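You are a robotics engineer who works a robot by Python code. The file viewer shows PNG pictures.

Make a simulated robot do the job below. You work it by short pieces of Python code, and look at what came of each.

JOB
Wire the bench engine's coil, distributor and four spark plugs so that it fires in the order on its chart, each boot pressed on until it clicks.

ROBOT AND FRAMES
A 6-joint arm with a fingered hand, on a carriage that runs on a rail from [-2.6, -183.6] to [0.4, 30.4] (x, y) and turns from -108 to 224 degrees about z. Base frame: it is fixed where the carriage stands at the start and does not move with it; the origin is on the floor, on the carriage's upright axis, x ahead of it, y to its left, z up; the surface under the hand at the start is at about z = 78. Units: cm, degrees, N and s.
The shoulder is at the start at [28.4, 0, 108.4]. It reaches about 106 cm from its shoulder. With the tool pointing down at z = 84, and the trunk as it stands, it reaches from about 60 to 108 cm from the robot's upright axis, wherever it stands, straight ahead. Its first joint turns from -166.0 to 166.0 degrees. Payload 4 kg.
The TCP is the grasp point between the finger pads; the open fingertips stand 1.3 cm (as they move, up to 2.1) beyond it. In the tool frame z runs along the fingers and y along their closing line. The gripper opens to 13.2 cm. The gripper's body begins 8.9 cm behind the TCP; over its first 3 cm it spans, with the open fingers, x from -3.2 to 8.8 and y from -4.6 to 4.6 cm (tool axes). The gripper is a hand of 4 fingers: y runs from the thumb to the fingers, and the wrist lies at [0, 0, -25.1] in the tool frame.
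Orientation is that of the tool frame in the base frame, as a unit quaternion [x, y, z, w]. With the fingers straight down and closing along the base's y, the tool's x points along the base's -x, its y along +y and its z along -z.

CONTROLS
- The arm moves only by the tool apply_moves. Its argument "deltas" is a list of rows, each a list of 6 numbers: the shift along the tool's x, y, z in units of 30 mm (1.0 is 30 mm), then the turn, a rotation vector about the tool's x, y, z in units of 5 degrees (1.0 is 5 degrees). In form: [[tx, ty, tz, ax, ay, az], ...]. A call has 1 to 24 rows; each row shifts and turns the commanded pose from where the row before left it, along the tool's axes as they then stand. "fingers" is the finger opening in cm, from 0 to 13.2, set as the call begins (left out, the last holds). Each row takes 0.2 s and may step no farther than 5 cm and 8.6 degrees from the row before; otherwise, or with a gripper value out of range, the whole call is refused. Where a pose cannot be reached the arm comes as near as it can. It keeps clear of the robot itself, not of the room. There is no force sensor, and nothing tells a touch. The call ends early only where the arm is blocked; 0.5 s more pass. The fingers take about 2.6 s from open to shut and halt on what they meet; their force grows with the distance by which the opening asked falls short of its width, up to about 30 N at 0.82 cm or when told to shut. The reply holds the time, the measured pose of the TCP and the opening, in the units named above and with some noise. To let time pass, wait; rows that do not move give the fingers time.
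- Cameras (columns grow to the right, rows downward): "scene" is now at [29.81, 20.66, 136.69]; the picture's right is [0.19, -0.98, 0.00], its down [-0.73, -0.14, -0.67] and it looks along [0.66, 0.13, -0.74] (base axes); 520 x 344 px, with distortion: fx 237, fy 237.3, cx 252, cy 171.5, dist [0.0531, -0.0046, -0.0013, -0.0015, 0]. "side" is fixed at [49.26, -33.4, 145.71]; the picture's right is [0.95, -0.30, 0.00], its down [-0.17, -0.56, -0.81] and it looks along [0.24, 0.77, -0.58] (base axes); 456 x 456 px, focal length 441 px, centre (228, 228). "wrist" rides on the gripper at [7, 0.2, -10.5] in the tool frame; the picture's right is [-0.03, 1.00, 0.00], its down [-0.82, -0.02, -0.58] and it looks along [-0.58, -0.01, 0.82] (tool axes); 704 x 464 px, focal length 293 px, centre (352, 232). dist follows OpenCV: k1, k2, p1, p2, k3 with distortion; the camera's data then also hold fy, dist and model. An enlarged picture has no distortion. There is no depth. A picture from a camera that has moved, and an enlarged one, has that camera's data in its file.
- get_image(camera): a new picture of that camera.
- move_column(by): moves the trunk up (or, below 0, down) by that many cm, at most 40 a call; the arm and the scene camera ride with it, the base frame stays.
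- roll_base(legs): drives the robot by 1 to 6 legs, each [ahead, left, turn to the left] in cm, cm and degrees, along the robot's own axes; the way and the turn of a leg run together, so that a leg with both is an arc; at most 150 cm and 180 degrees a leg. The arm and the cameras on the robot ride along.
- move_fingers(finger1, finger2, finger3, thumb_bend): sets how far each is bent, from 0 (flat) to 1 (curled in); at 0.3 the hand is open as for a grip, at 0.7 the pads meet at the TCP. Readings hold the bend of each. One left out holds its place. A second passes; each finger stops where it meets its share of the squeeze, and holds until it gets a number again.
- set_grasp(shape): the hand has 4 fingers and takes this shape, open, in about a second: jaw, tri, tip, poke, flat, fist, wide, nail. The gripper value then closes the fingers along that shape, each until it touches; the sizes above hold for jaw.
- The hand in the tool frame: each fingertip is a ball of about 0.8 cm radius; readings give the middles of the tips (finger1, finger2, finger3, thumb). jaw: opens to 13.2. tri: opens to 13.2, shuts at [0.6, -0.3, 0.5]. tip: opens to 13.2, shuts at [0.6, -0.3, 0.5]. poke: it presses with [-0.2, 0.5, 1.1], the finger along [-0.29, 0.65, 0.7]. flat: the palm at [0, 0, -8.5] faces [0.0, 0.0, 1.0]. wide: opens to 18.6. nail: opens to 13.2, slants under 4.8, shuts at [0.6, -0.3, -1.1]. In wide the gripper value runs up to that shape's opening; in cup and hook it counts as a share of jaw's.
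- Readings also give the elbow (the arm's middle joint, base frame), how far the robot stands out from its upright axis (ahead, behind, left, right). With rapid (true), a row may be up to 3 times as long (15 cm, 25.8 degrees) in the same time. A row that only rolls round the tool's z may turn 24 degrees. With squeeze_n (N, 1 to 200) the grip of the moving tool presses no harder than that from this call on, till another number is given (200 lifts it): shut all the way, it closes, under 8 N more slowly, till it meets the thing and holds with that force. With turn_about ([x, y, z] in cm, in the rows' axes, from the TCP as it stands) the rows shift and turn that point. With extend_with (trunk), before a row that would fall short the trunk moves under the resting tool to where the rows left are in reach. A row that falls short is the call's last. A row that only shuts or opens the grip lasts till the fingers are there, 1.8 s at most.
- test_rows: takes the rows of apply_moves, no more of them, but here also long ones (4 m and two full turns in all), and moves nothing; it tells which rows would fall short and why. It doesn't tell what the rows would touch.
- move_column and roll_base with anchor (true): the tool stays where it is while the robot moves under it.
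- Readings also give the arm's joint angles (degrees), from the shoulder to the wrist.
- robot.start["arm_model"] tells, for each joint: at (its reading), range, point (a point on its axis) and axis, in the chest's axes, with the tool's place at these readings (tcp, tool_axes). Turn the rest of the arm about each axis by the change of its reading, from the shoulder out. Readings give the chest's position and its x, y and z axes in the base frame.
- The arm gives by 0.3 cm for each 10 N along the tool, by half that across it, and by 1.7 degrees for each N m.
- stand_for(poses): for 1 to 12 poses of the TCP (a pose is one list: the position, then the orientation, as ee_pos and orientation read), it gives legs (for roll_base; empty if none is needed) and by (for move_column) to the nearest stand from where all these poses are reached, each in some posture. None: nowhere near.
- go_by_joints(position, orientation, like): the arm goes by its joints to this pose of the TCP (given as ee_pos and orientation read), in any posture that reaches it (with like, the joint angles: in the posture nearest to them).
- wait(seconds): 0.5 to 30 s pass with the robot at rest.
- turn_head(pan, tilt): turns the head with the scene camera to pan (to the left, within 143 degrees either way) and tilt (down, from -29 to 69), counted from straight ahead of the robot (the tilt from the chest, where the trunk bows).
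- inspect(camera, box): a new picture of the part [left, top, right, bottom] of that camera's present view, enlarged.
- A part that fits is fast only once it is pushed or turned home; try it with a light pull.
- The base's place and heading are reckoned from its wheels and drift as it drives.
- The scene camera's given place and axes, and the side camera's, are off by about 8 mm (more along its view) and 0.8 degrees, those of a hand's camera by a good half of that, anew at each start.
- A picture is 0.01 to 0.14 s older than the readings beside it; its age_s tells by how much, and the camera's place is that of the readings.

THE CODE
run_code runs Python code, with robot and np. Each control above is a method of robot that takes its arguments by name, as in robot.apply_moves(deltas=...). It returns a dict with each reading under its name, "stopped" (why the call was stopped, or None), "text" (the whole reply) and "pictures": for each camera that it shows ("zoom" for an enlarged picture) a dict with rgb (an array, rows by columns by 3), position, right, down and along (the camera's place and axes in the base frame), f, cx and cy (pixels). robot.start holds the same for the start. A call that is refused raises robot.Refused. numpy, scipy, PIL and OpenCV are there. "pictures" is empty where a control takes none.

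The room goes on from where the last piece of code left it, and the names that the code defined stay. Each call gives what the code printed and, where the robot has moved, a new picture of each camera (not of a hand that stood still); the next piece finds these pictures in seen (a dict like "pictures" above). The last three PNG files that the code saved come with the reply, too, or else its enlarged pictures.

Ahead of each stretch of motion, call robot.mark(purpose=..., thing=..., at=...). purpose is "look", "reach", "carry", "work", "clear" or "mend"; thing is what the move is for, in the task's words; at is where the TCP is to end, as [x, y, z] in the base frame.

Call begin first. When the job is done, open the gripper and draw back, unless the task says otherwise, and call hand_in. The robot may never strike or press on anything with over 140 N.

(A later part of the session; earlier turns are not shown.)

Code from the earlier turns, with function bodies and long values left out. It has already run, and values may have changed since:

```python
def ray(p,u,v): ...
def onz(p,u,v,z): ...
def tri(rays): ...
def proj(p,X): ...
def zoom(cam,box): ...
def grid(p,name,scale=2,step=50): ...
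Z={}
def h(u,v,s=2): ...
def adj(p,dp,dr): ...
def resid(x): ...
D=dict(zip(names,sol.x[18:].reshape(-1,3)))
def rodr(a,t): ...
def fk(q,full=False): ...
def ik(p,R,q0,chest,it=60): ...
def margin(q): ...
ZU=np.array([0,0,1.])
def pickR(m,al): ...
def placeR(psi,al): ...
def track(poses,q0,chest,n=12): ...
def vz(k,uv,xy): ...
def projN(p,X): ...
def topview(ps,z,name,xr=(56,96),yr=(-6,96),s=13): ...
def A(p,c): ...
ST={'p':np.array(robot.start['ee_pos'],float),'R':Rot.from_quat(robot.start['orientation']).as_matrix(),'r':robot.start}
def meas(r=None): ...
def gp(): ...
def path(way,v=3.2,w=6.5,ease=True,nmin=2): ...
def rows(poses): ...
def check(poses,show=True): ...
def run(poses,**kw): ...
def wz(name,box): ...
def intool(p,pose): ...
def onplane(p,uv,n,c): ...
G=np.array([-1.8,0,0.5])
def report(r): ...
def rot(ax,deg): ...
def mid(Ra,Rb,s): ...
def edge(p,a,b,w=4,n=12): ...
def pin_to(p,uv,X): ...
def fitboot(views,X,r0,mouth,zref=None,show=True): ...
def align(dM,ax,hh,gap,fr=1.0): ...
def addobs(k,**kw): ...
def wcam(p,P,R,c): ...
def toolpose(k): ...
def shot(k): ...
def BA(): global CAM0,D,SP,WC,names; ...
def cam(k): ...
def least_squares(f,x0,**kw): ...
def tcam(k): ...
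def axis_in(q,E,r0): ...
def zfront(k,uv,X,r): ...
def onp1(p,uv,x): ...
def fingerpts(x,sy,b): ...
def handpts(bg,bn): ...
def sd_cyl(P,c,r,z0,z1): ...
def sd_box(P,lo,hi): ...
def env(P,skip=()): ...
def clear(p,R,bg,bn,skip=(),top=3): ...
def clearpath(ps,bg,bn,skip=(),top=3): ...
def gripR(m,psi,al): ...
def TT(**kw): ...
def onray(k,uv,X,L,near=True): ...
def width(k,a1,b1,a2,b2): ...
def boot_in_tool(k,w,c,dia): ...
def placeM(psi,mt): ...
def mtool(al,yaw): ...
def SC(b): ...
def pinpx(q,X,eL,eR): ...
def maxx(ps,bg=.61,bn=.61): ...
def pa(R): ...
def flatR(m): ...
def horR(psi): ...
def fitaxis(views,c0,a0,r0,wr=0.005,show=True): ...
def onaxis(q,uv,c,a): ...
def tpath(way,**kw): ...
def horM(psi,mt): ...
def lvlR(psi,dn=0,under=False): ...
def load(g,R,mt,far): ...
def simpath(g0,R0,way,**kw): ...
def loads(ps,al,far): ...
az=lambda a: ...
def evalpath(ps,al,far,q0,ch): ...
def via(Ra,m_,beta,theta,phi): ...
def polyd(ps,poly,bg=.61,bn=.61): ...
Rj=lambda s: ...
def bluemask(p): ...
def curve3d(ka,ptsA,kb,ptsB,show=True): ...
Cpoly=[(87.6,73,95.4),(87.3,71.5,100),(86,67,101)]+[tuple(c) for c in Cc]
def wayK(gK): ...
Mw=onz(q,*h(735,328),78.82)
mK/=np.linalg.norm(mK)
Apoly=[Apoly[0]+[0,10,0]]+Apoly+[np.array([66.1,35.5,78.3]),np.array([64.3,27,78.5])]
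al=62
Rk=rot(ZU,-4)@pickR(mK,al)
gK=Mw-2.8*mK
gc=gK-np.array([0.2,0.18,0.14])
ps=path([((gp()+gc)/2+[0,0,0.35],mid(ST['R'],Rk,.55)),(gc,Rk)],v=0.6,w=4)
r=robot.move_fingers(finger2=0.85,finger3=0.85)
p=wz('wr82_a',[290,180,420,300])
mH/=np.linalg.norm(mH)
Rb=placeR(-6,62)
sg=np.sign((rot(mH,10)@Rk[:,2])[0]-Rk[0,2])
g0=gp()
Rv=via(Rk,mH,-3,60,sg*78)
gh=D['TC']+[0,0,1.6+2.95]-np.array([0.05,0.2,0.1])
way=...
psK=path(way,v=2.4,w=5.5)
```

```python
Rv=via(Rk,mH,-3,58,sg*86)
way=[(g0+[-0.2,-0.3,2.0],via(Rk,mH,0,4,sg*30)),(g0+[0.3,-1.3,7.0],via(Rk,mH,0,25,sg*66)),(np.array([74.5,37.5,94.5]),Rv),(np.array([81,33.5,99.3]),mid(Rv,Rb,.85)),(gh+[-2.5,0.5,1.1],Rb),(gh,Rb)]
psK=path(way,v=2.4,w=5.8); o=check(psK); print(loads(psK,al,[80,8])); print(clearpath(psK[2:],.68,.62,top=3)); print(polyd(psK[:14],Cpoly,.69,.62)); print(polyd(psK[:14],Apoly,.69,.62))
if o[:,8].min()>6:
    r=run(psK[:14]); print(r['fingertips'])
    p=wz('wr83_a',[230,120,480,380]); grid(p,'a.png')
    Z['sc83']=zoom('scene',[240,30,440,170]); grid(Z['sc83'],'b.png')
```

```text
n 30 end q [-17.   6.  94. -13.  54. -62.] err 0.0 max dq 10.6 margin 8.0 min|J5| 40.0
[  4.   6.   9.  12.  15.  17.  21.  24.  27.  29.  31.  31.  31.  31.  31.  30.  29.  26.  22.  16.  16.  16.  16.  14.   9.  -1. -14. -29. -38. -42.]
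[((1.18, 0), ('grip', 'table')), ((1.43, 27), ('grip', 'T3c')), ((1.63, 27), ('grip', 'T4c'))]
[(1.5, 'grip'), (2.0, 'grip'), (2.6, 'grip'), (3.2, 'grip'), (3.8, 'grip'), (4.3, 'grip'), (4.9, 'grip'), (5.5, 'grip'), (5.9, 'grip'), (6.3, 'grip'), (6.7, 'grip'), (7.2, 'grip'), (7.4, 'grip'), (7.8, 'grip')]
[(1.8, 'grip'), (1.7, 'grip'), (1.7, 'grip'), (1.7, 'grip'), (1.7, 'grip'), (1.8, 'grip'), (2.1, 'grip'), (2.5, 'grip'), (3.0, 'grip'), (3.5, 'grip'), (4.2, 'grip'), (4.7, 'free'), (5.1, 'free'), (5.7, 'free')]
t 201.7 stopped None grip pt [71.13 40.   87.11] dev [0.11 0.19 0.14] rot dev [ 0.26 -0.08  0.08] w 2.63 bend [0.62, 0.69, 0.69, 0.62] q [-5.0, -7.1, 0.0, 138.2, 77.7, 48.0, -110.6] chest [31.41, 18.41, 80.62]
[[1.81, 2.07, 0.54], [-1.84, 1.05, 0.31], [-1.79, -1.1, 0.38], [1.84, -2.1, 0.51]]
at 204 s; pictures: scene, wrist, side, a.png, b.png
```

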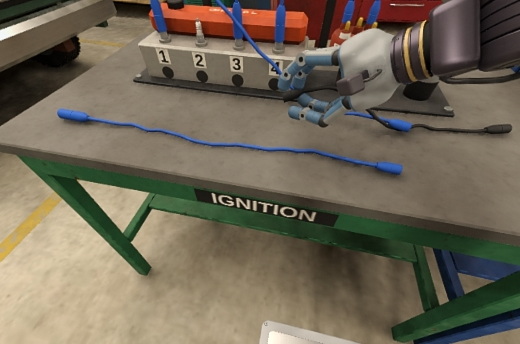

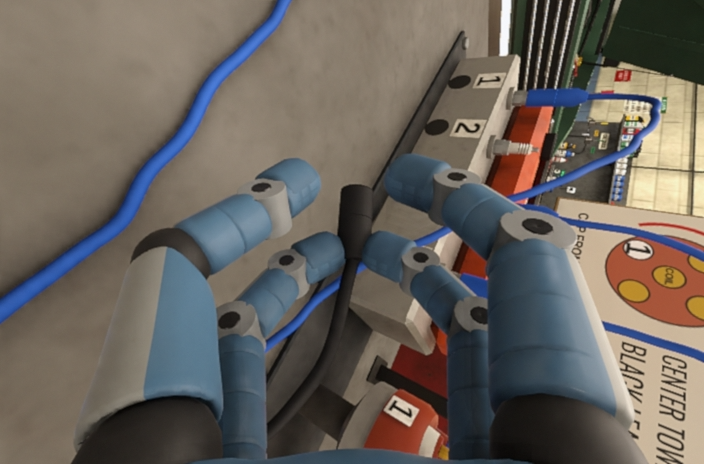

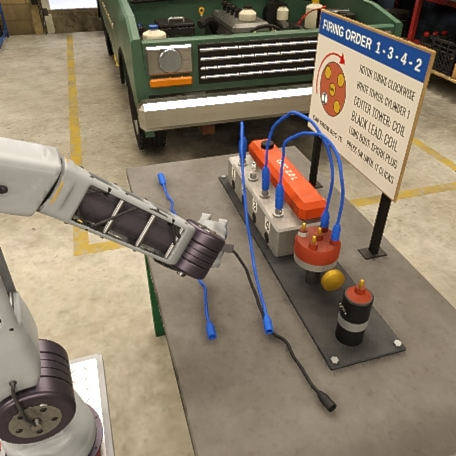

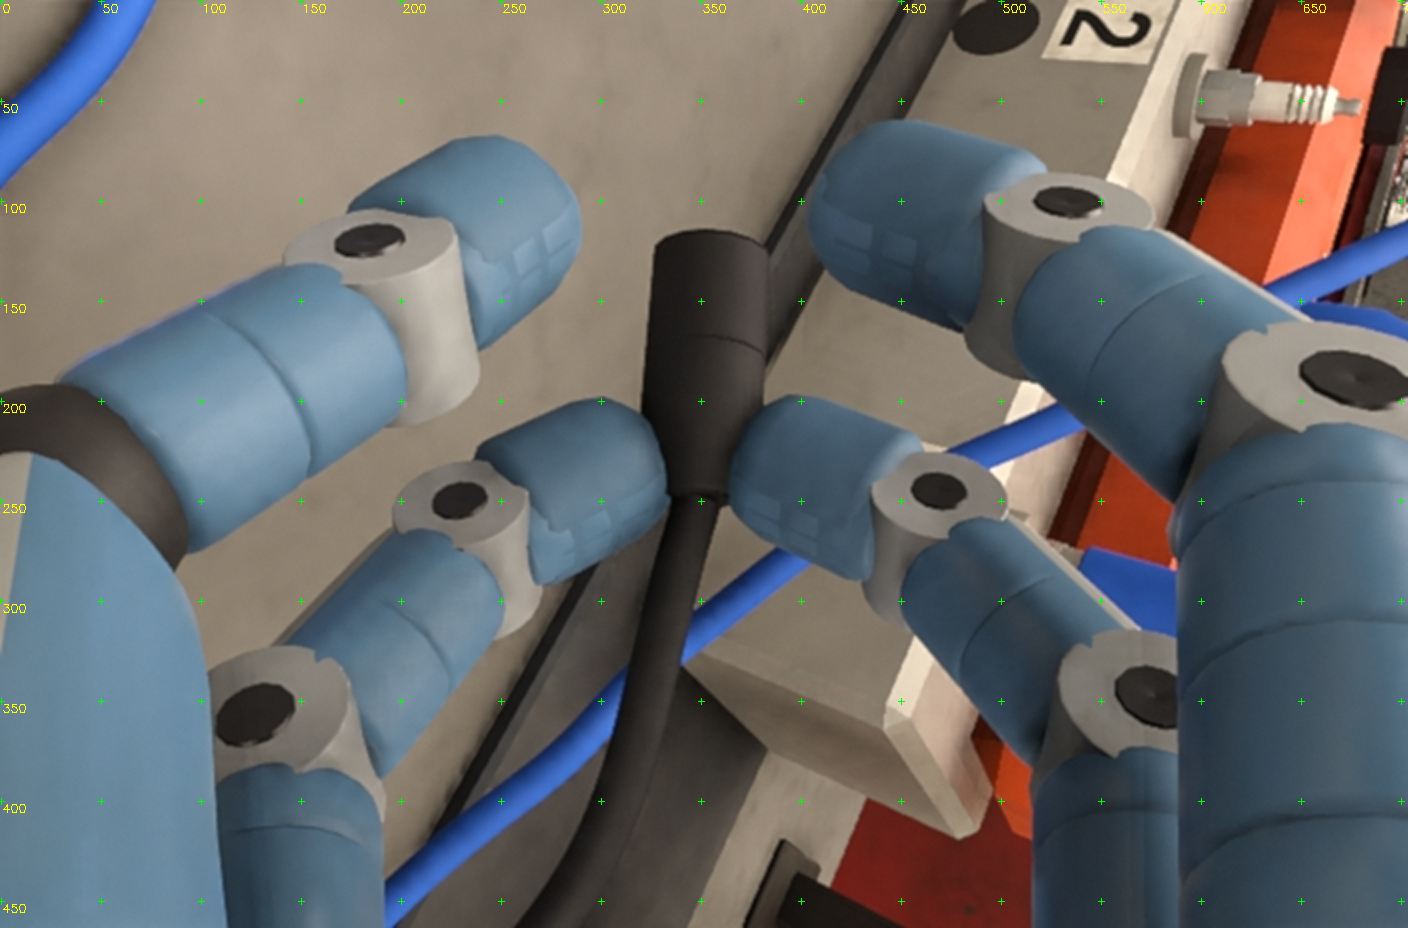

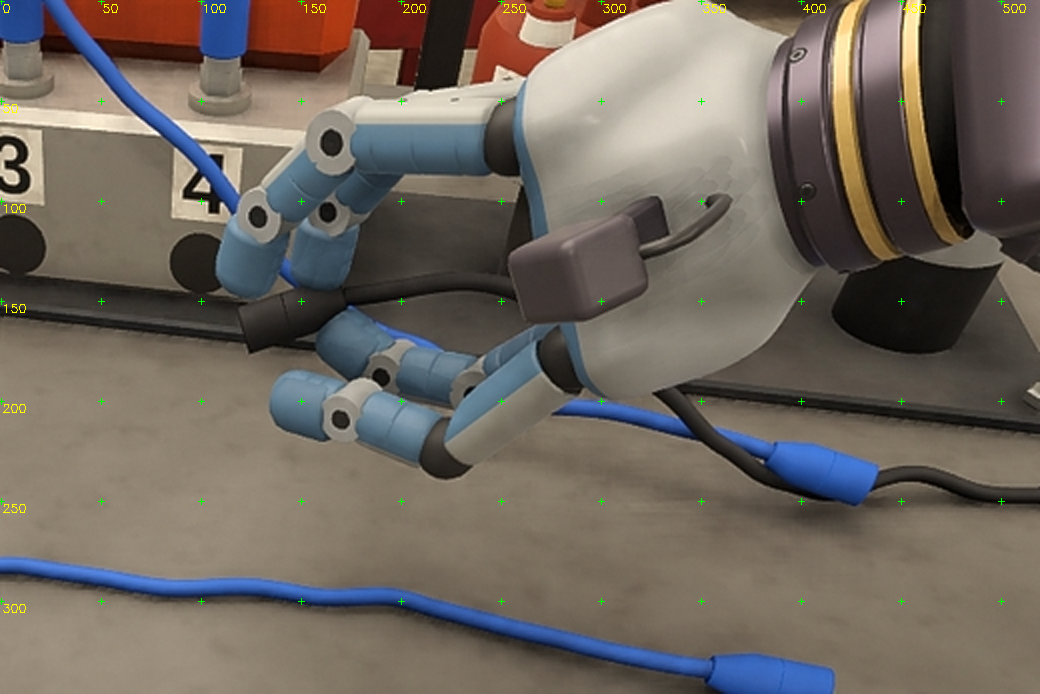

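```python
print([(i,(p_+R_@G).round(1).tolist()) for i,(p_,R_) in enumerate(psK) if 16<i<25])
r=run(psK[14:21]); print(r['fingertips'])
p=wz('wr84_a',[230,120,480,380]); grid(p,'a.png')
Z['sc84']=zoom('scene',[260,0,520,170]); grid(Z['sc84'],'b.png')
Z['si84']=zoom('side',[190,200,390,420]); grid(Z['si84'],'c.png')
```

```text
[(17, [72.9, 38.5, 91.8]), (18, [73.6, 38.1, 93.1]), (19, [74.3, 37.6, 94.3]), (20, [75.2, 37.0, 95.4]), (21, [76.3, 36.3, 96.7]), (22, [77.6, 35.4, 97.9]), (23, [79.2, 34.5, 98.9]), (24, [80.8, 33.6, 99.3])]
t 205.5 stopped None grip pt [75.25 37.27 95.44] dev [0.07 0.24 0.02] rot dev [ 0.27 -0.18 -0.4 ] w 2.63 bend [0.62, 0.69, 0.69, 0.62] q [-14.9, -12.0, 0.0, 120.1, 25.6, 40.7, -82.1] chest [31.41, 18.41, 80.62]
[[1.81, 2.07, 0.54], [-1.84, 1.05, 0.31], [-1.79, -1.1, 0.38], [1.84, -2.1, 0.51]]
at 206 s; pictures: scene, wrist, side, a.png, b.png, c.png
```

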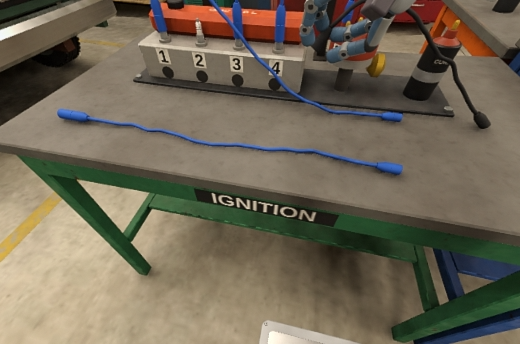

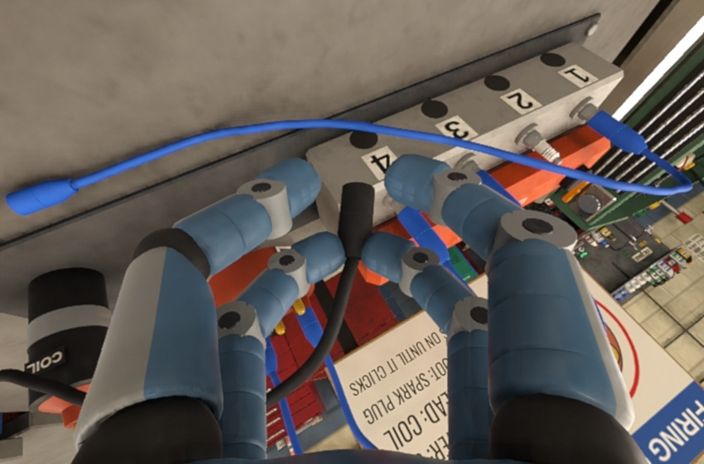

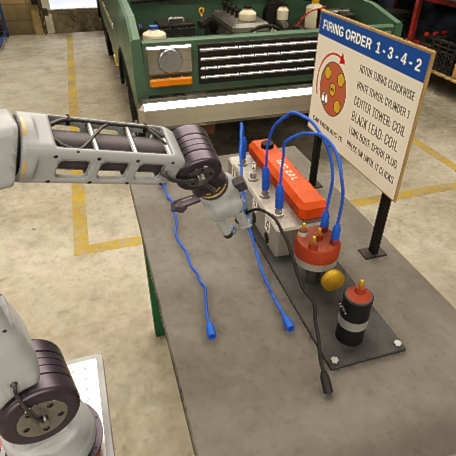

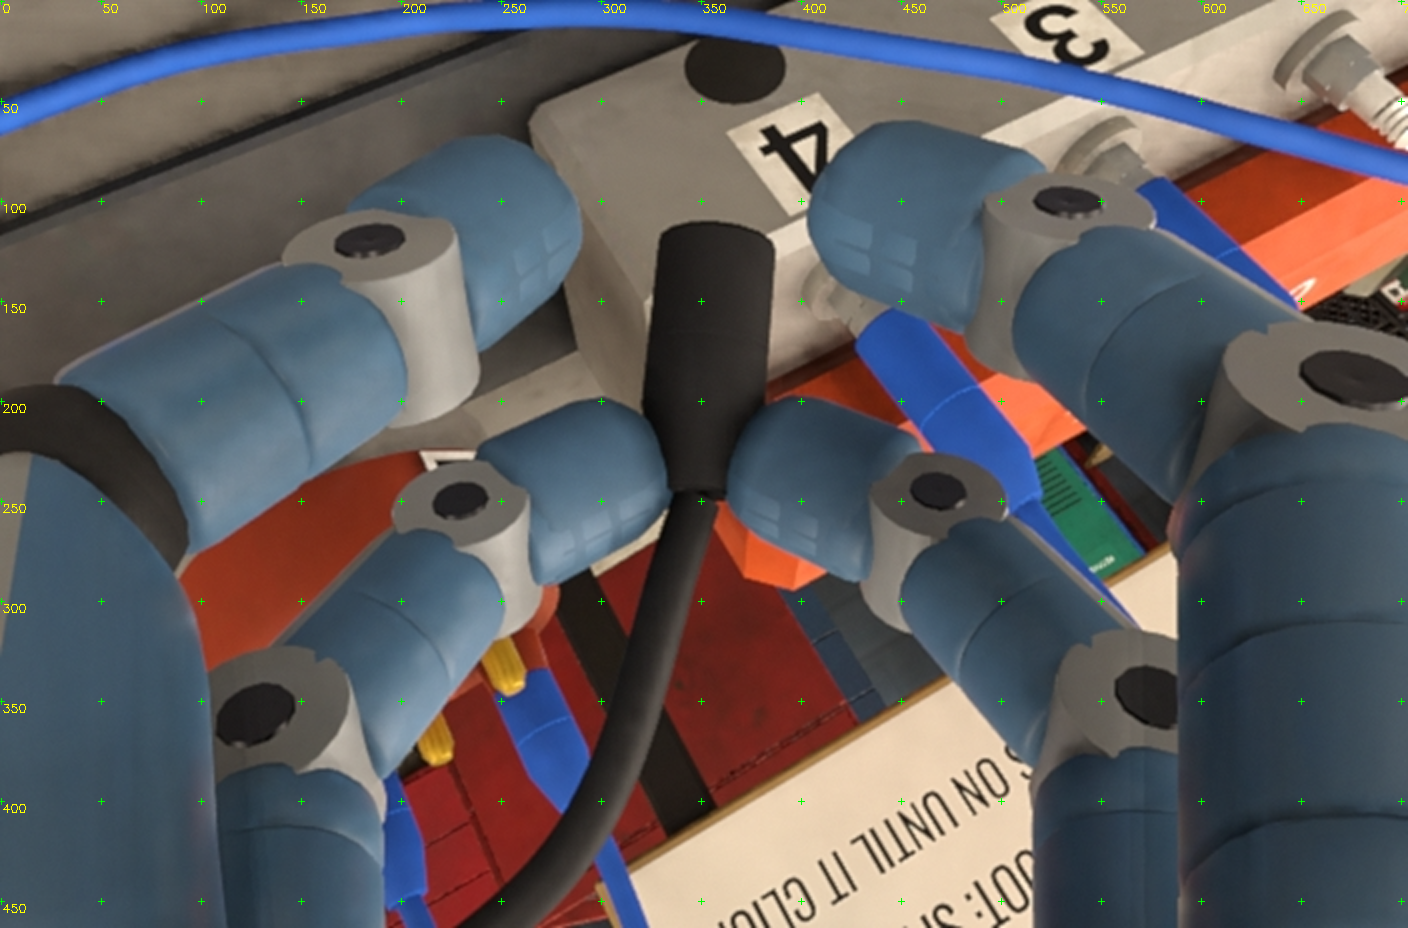

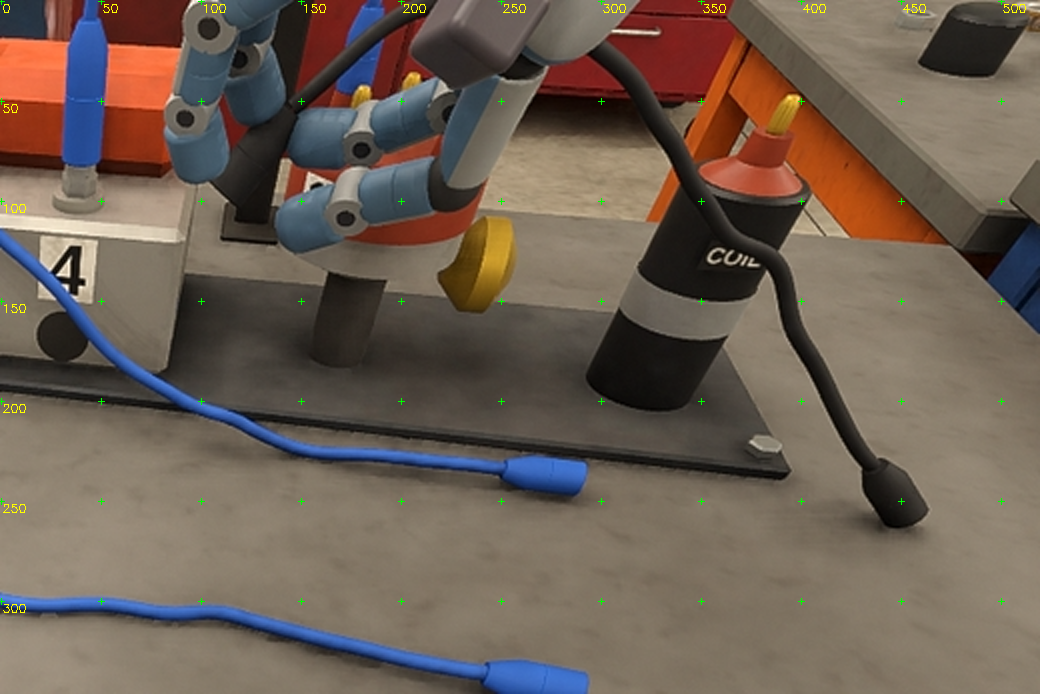

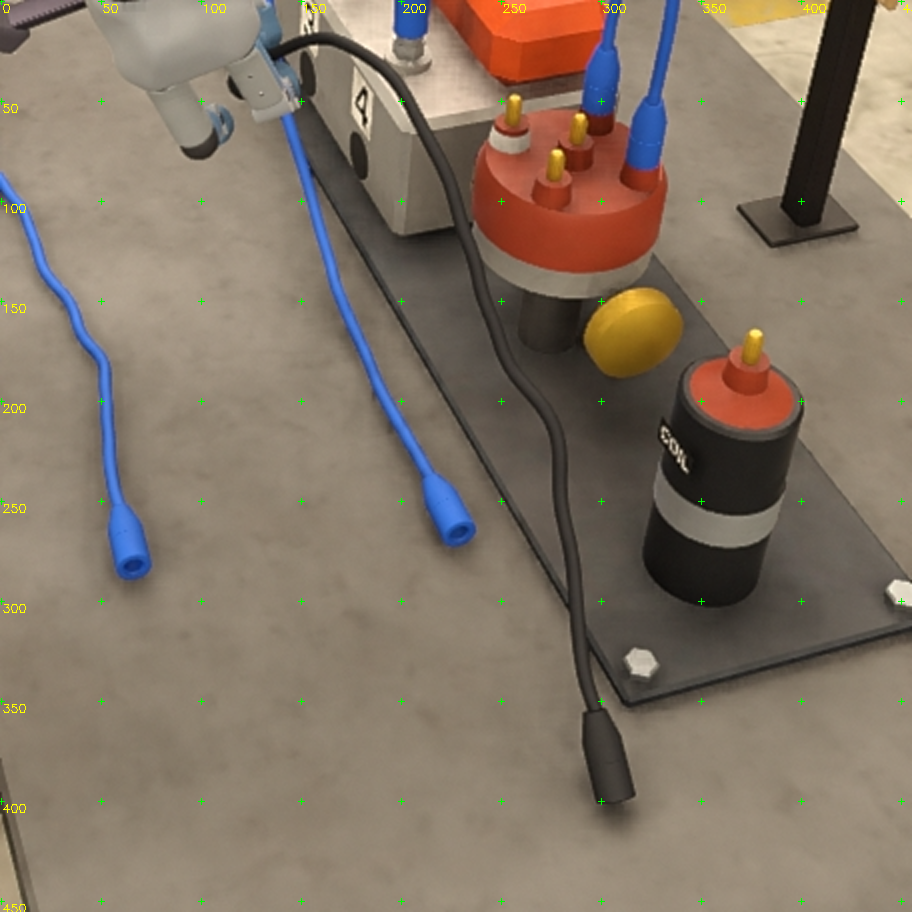

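```python
r=run(psK[21:]); print(r['fingertips'])
r=robot.move_fingers(finger1=0.3,thumb_bend=0.3); report(r); print(r['fingertips'])
robot.mark(purpose='look',thing='distributor cap',at=list(ST['p']))
r=robot.turn_head(pan=2,tilt=24); report(r)
robot.mark(purpose='carry',thing='near boot of the black coil lead',at=list(ST['p']-[0,0,1.3]))
p=wz('wr85_a',[250,90,460,290]); grid(p,'a.png')
Z['si85']=zoom('side',[285,190,350,255]); grid(Z['si85'],'b.png')
s=robot.get_image(camera='scene')['pictures']['scene']
uv,_=projN(A(s,'sc'),(D['TC']+[0,0,1.5])[None]); print(uv); u0,v0=uv[0]
Z['sc85']=zoom('scene',[u0-33,v0-22,u0+33,v0+22]); grid(Z['sc85'],'c.png')
```

```text
t 207.8 stopped None grip pt [89.41 30.68 97.83] dev [0.03 0.18 0.1 ] rot dev [ 0.22 -0.06 -0.09] w 2.63 bend [0.62, 0.69, 0.69, 0.62] q [-16.5, 6.5, 0.0, 93.7, -12.9, 54.2, -61.7] chest [31.41, 18.41, 80.62]
[[1.81, 2.07, 0.54], [-1.84, 1.05, 0.31], [-1.79, -1.1, 0.38], [1.84, -2.1, 0.51]]
t 209.0 stopped None grip pt [89.4  30.63 97.83] dev [0.02 0.13 0.1 ] rot dev [ 0.22 -0.06 -0.09] w 10.8 bend [0.38, 0.69, 0.69, 0.49] q [-16.5, 6.4, 0.0, 93.8, -12.9, 54.2, -61.7] chest [31.41, 18.41, 80.62]
[[1.73, 6.03, 0.75], [-1.84, 1.05, 0.31], [-1.79, -1.1, 0.38], [1.85, -6.35, 0.75]]
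t 210.6 stopped None grip pt [89.4  30.63 97.83] dev [0.02 0.13 0.1 ] rot dev [ 0.22 -0.06 -0.09] w 10.86 bend [0.38, 0.69, 0.69, 0.36] q [-16.5, 6.5, 0.0, 93.8, -12.9, 54.2, -61.7] chest [31.41, 18.41, 80.62]
[[297.9  145.07]]
at 211 s; pictures: scene, wrist, side, a.png, b.png, c.png
```

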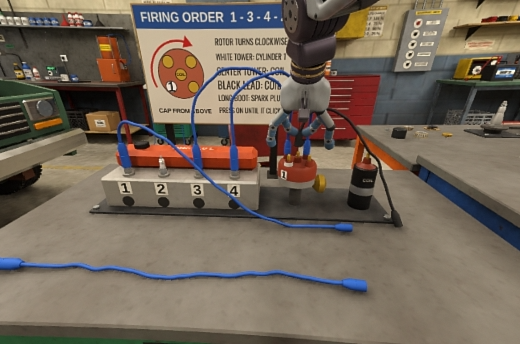

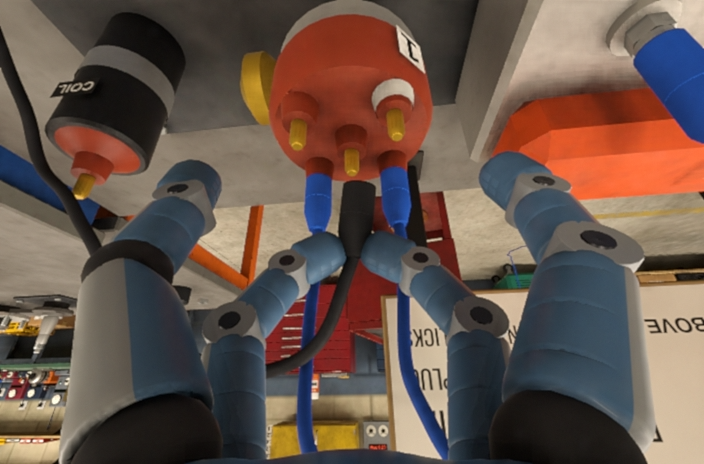

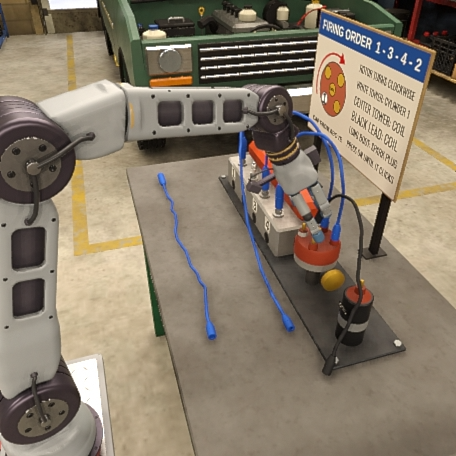

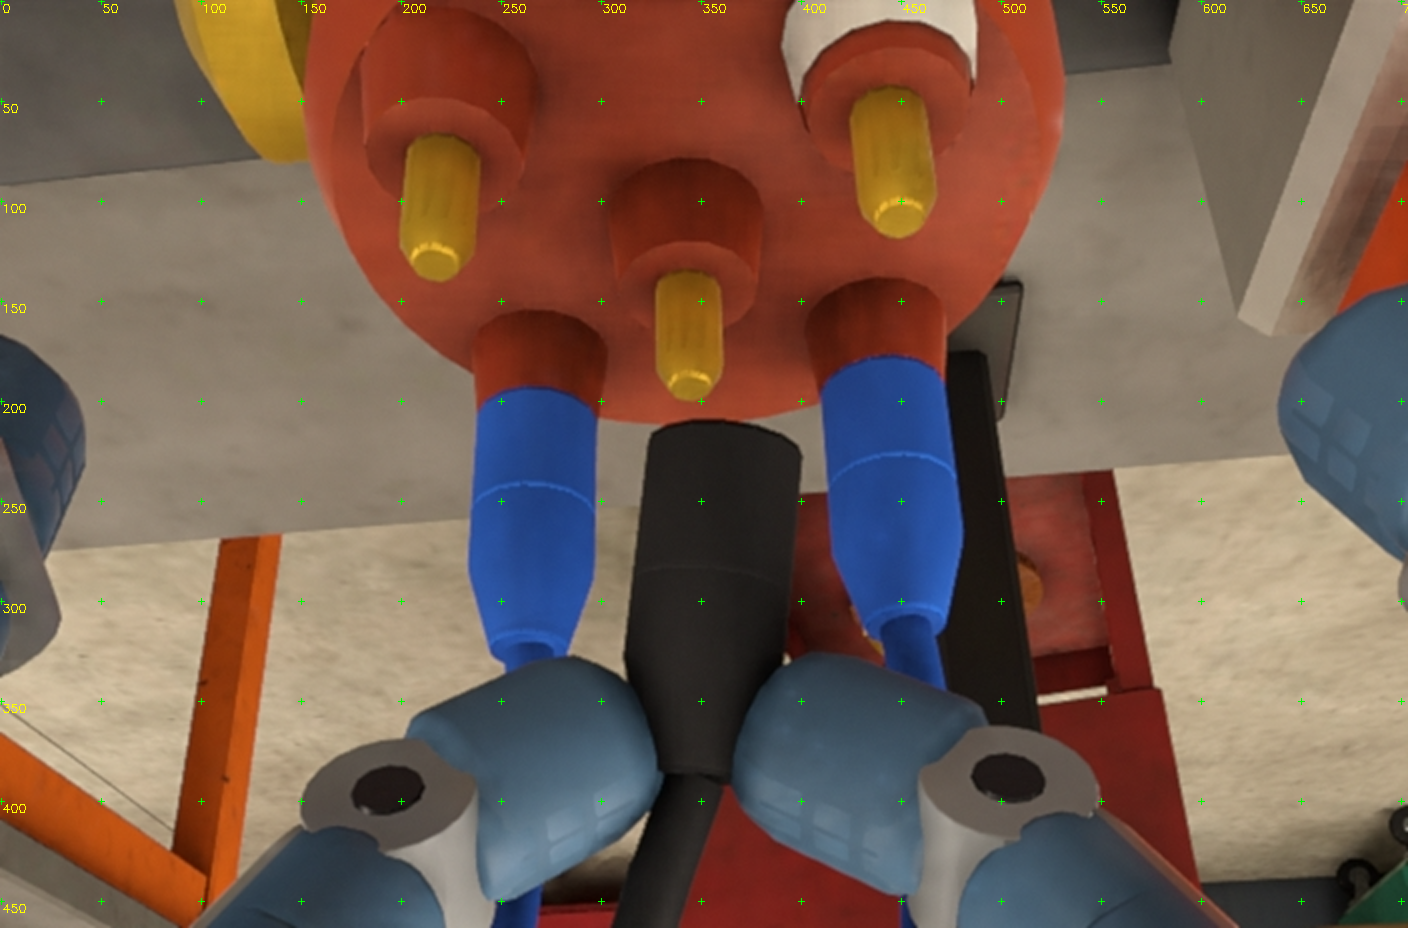

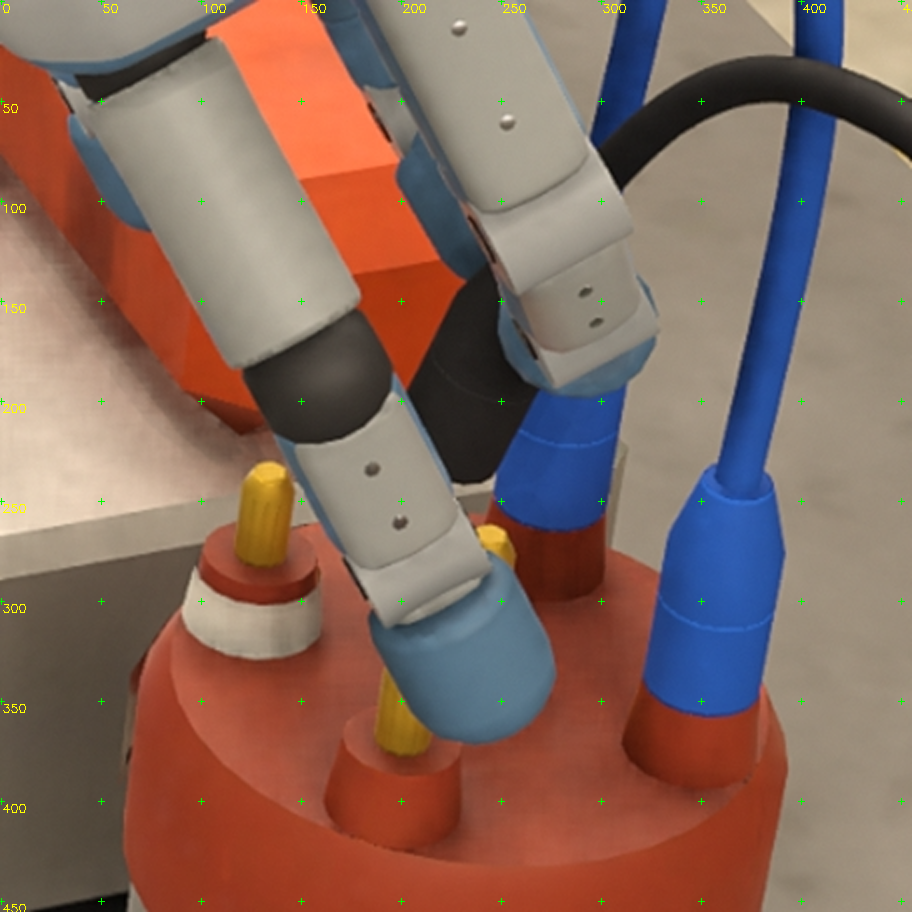

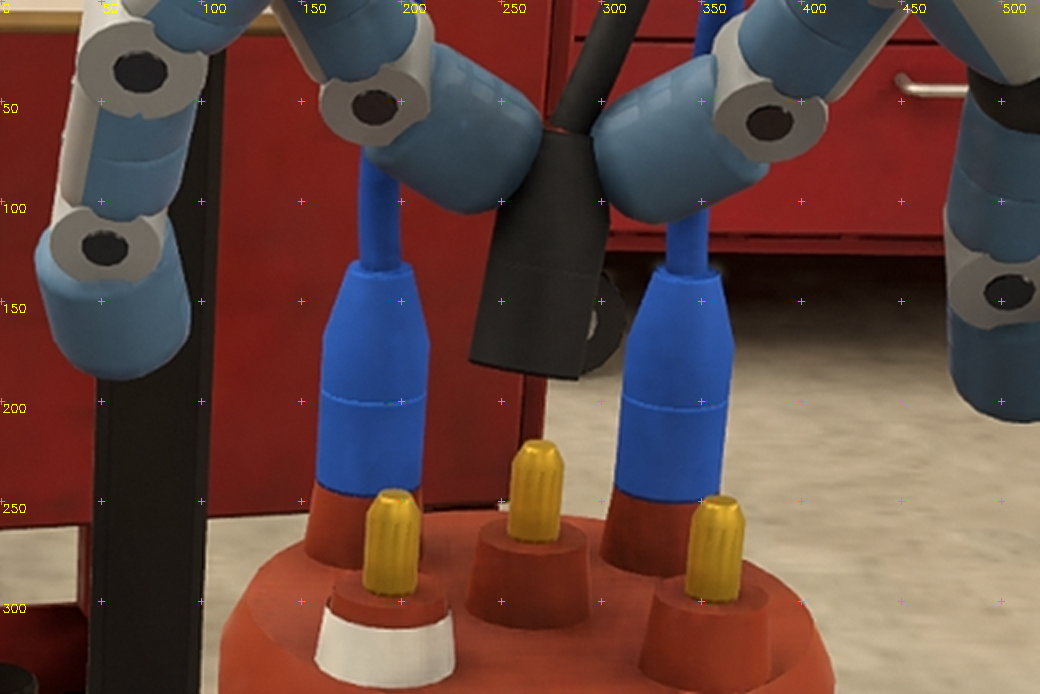

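```python
X=D['TC']
V=[(cam('wr85_a'),(689,385),[((646,460),(626,640),-1),((801,475),(786,640),1)]),
   (cam('si85'),(494,534),[((452,305),(412,380),-1),((528,412),(500,462),1)]),
   (cam('sc85'),(539,443),[((493,225),(471,350),-1),((606,245),(600,275),1)])]
dM,ax=fitboot(V,X,0.835,(0,(725,452)))
P_,R_=meas(); print('mouth in tool',(R_.T@(X+dM-P_)).round(2),'axis in tool',(R_.T@-ax).round(2),'G above mouth',((P_+R_@G-X-dM)).round(2))
```

```text
cam shift [0.03 0.07 0.03]
cam shift [-0.08  0.03 -0.02]
cam shift [0.03 0.15 0.02]
rms 0.019 r 0.833 mouth - pin [-0.75  0.45  1.52] tilt (top toward x,y) deg [12.8 -9.8]
mouth in tool [0.3  0.44 2.81] axis in tool [0.66 0.14 0.74] G above mouth [ 0.72 -0.53  3.03]
at 211 s; pictures: none, as the robot has not moved
```

```python
g,R=align(dM,ax,3.15,0.8,fr=1.0)
for yaw in (0,6,12):
    R2=rot(ZU,yaw+1e-9)@R; print(yaw,pa(R2),clear(g-R2@G+[0,0,-2.6],R2,0.69,0.31,skip=('TC',),top=4),clear(g-R2@G+[0,0,-2.3],R2,0.63,0.31,skip=('TC',),top=2))
R2=rot(ZU,7)@R
ps=path([(g,R2)],v=0.6,w=3.5); check(ps)
r=run(ps); print(r['fingertips'])
p=wz('wr86_a',[270,110,440,280]); grid(p,'a.png')
Z['si86']=zoom('side',[295,205,340,250]); grid(Z['si86'],'b.png')
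Z['sc86']=zoom('scene',[u0-27,v0-16,u0+27,v0+20]); grid(Z['sc86'],'c.png')
```

```text
0 (-16, 48, -8) [(0.92, 'grip', 'T3'), (1.15, 'grip', 'T4'), (1.33, 'grip', 'T1'), (1.46, 'free', 'cap')] [(0.51, 'grip', 'T3'), (0.95, 'grip', 'T4')]
6 (-10, 48, -8) [(1.05, 'grip', 'T4'), (1.11, 'grip', 'T3'), (1.19, 'grip', 'T1'), (1.46, 'free', 'cap')] [(0.7, 'grip', 'T3'), (0.76, 'grip', 'T4')]
12 (-4, 48, -8) [(0.95, 'grip', 'T4'), (1.07, 'grip', 'T1'), (1.24, 'grip', 'T3'), (1.47, 'free', 'cap')] [(0.57, 'grip', 'T4'), (0.9, 'grip', 'T3')]
n 7 end q [-20.   2. 106. -32.  38. -53.] err 0.0 max dq 4.1 margin 41.0 min|J5| 38.0
t 213.1 stopped None grip pt [89.42 30.55 97.13] dev [-0.04 -0.    0.  ] rot dev [ 0.14  0.18 -0.37] w 10.86 bend [0.38, 0.69, 0.69, 0.36] q [-19.9, 1.9, 0.0, 106.4, -32.2, 38.2, -52.8] chest [31.41, 18.42, 80.62]
[[1.8, 6.12, 0.74], [-1.84, 1.05, 0.31], [-1.79, -1.1, 0.38], [1.85, -6.35, 0.75]]
at 216 s; pictures: scene, wrist, side, a.png, b.png, c.png
```

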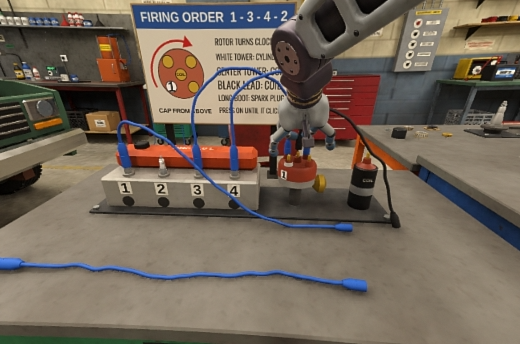

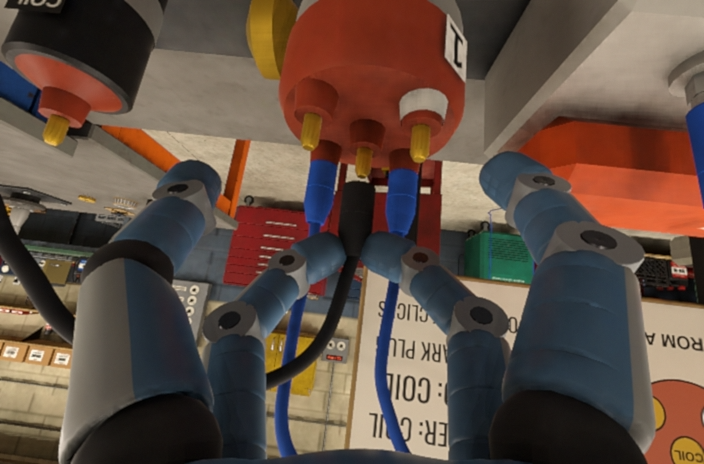

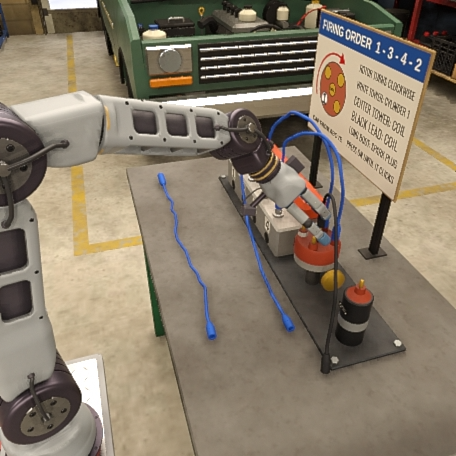

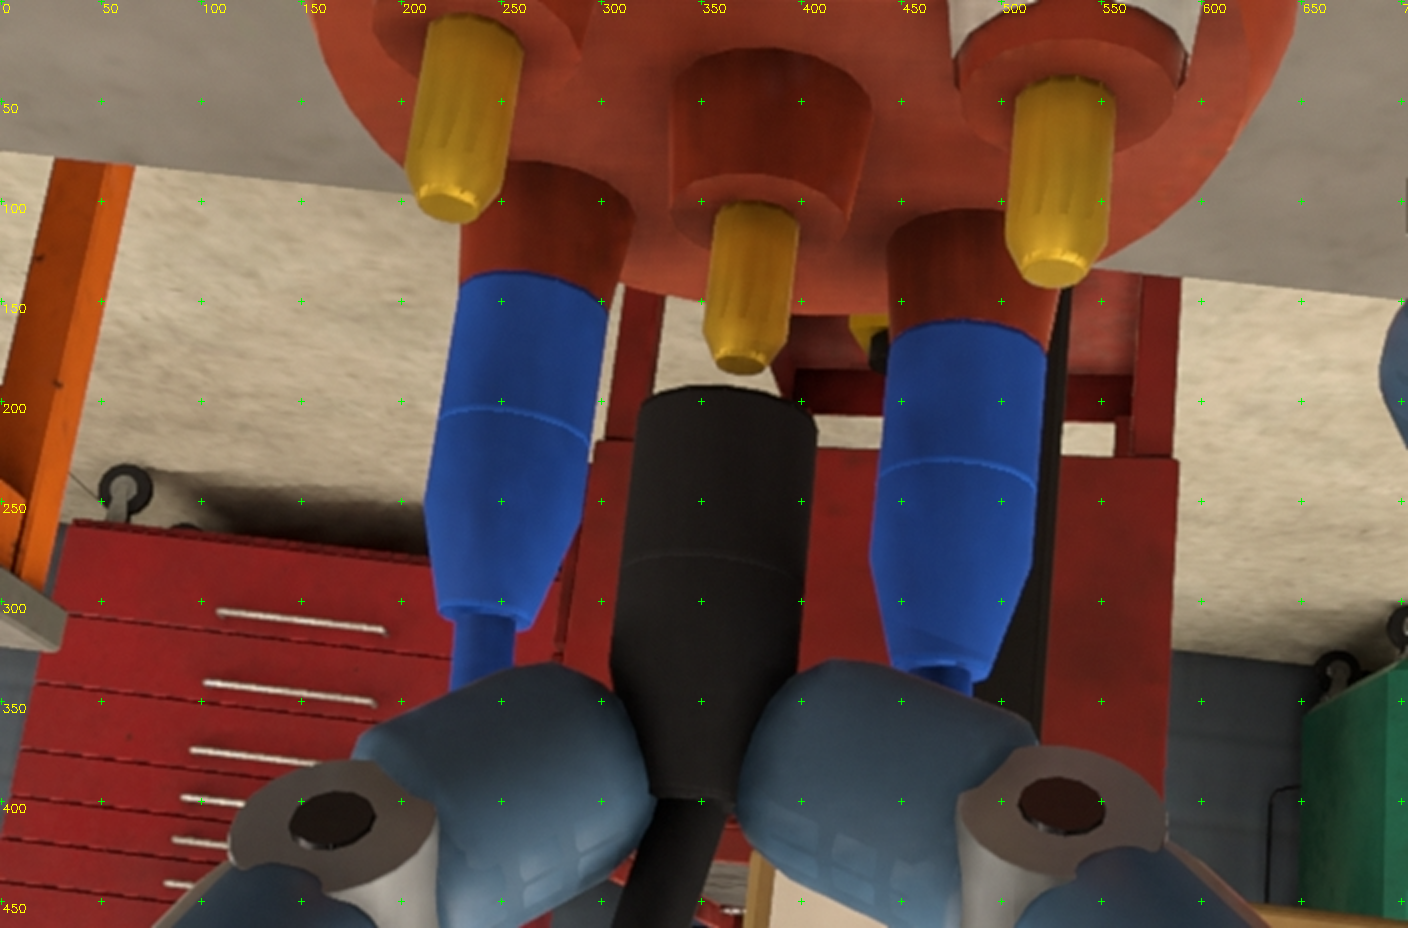

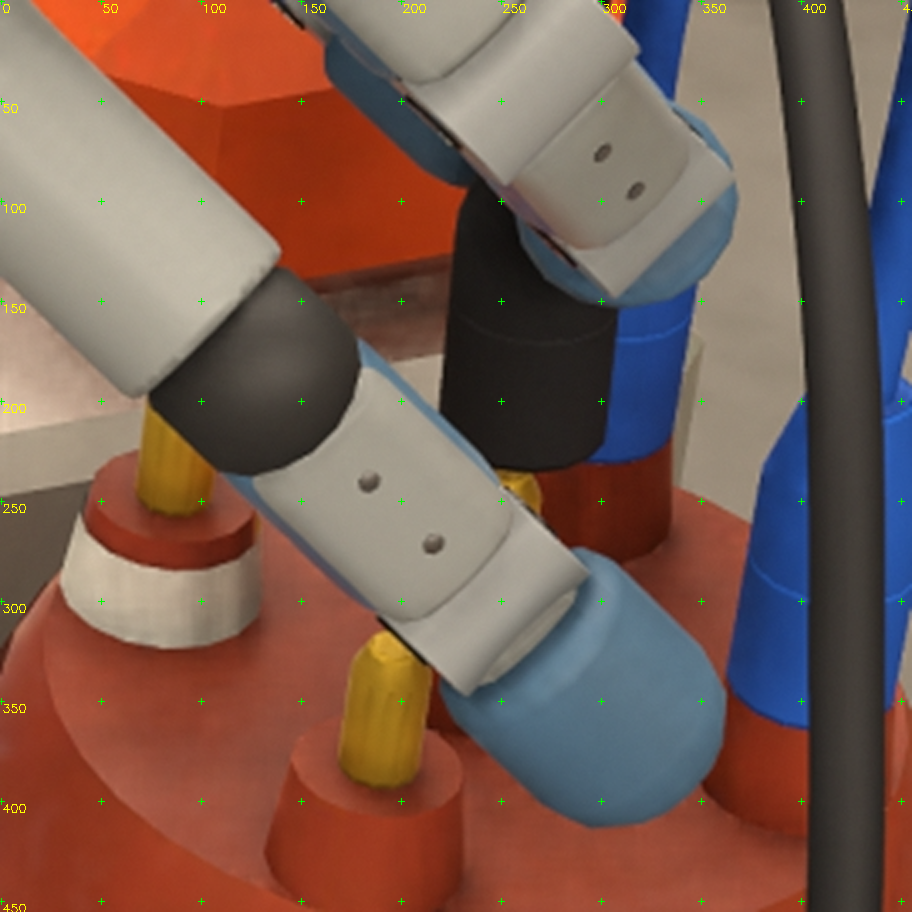

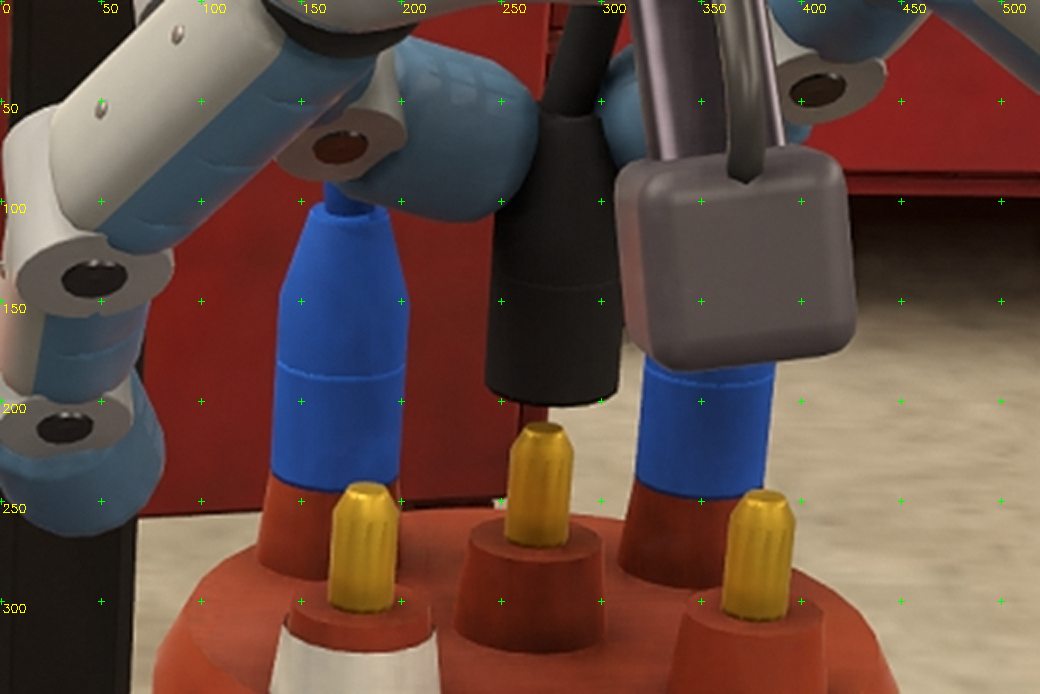

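```python
uvs=tuple((projN(cam('si86'),X[None])[0][0]+.5)*2-.5); uvT2=(projN(cam('si86'),D['T2'][None])[0][0]+.5)*2-.5; print(uvs,uvT2)
V=[(cam('wr86_a'),(741,364),[((637,425),(612,640),-1),((816,445),(800,640),1)]),
   (cam('si86'),tuple(np.array(uvs)+np.array([392,647])-uvT2),[((453,270),(441,400),-1),((616,325),(604,425),1)]),
   (cam('sc86'),(545,428),[((494,230),(486,375),-1),((622,345),(619,380),1)])]
dM,ax=fitboot(V,X,0.835,(0,(728,417)))
```

```text
(np.float64(501.76725112340455), np.float64(468.1080529821934)) [393.79 645.02]
cam shift [0.02 0.22 0.04]
cam shift [0.02 0.   0.02]
cam shift [0.04 0.18 0.05]
rms 0.006 r 0.835 mouth - pin [ 0.13 -0.05  0.48] tilt (top toward x,y) deg [-2.2  0.7]
at 216 s; pictures: none, as the robot has not moved
```

```python
g1,R=align(dM,ax,3.15,0.2,fr=0.7)
robot.mark(purpose='work',thing='near boot of the black coil lead',at=list(g1+[0,0,-3.0]-R@G))
r=run(path([(g1,R),(g1+[0,0,-0.95],R)],v=0.35,ease=False))
dv=(meas()[0]+meas()[1]@G)-gp(); print(dv,r['fingertips'])
p=wz('wr87_a',[270,110,440,280]); grid(p,'a.png')
Z['sc87']=zoom('scene',[u0-27,v0-16,u0+27,v0+20]); grid(Z['sc87'],'c.png')
Z['si87']=zoom('side',[295,205,340,250]); grid(Z['si87'],'b.png')
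```

```text
t 216.8 stopped None grip pt [89.4  30.78 96.16] dev [-0.01  0.19  0.25] rot dev [ 0.3  -0.33  0.05] w 10.86 bend [0.38, 0.69, 0.69, 0.36] q [-19.5, 2.4, 0.0, 106.7, -30.3, 37.7, -54.2] chest [31.4, 18.41, 80.63]
[-0.01  0.18  0.26] [[1.8, 6.12, 0.74], [-1.79, 1.02, 0.3], [-1.79, -1.1, 0.38], [1.85, -6.35, 0.75]]
at 217 s; pictures: scene, wrist, side, a.png, c.png, b.png
```

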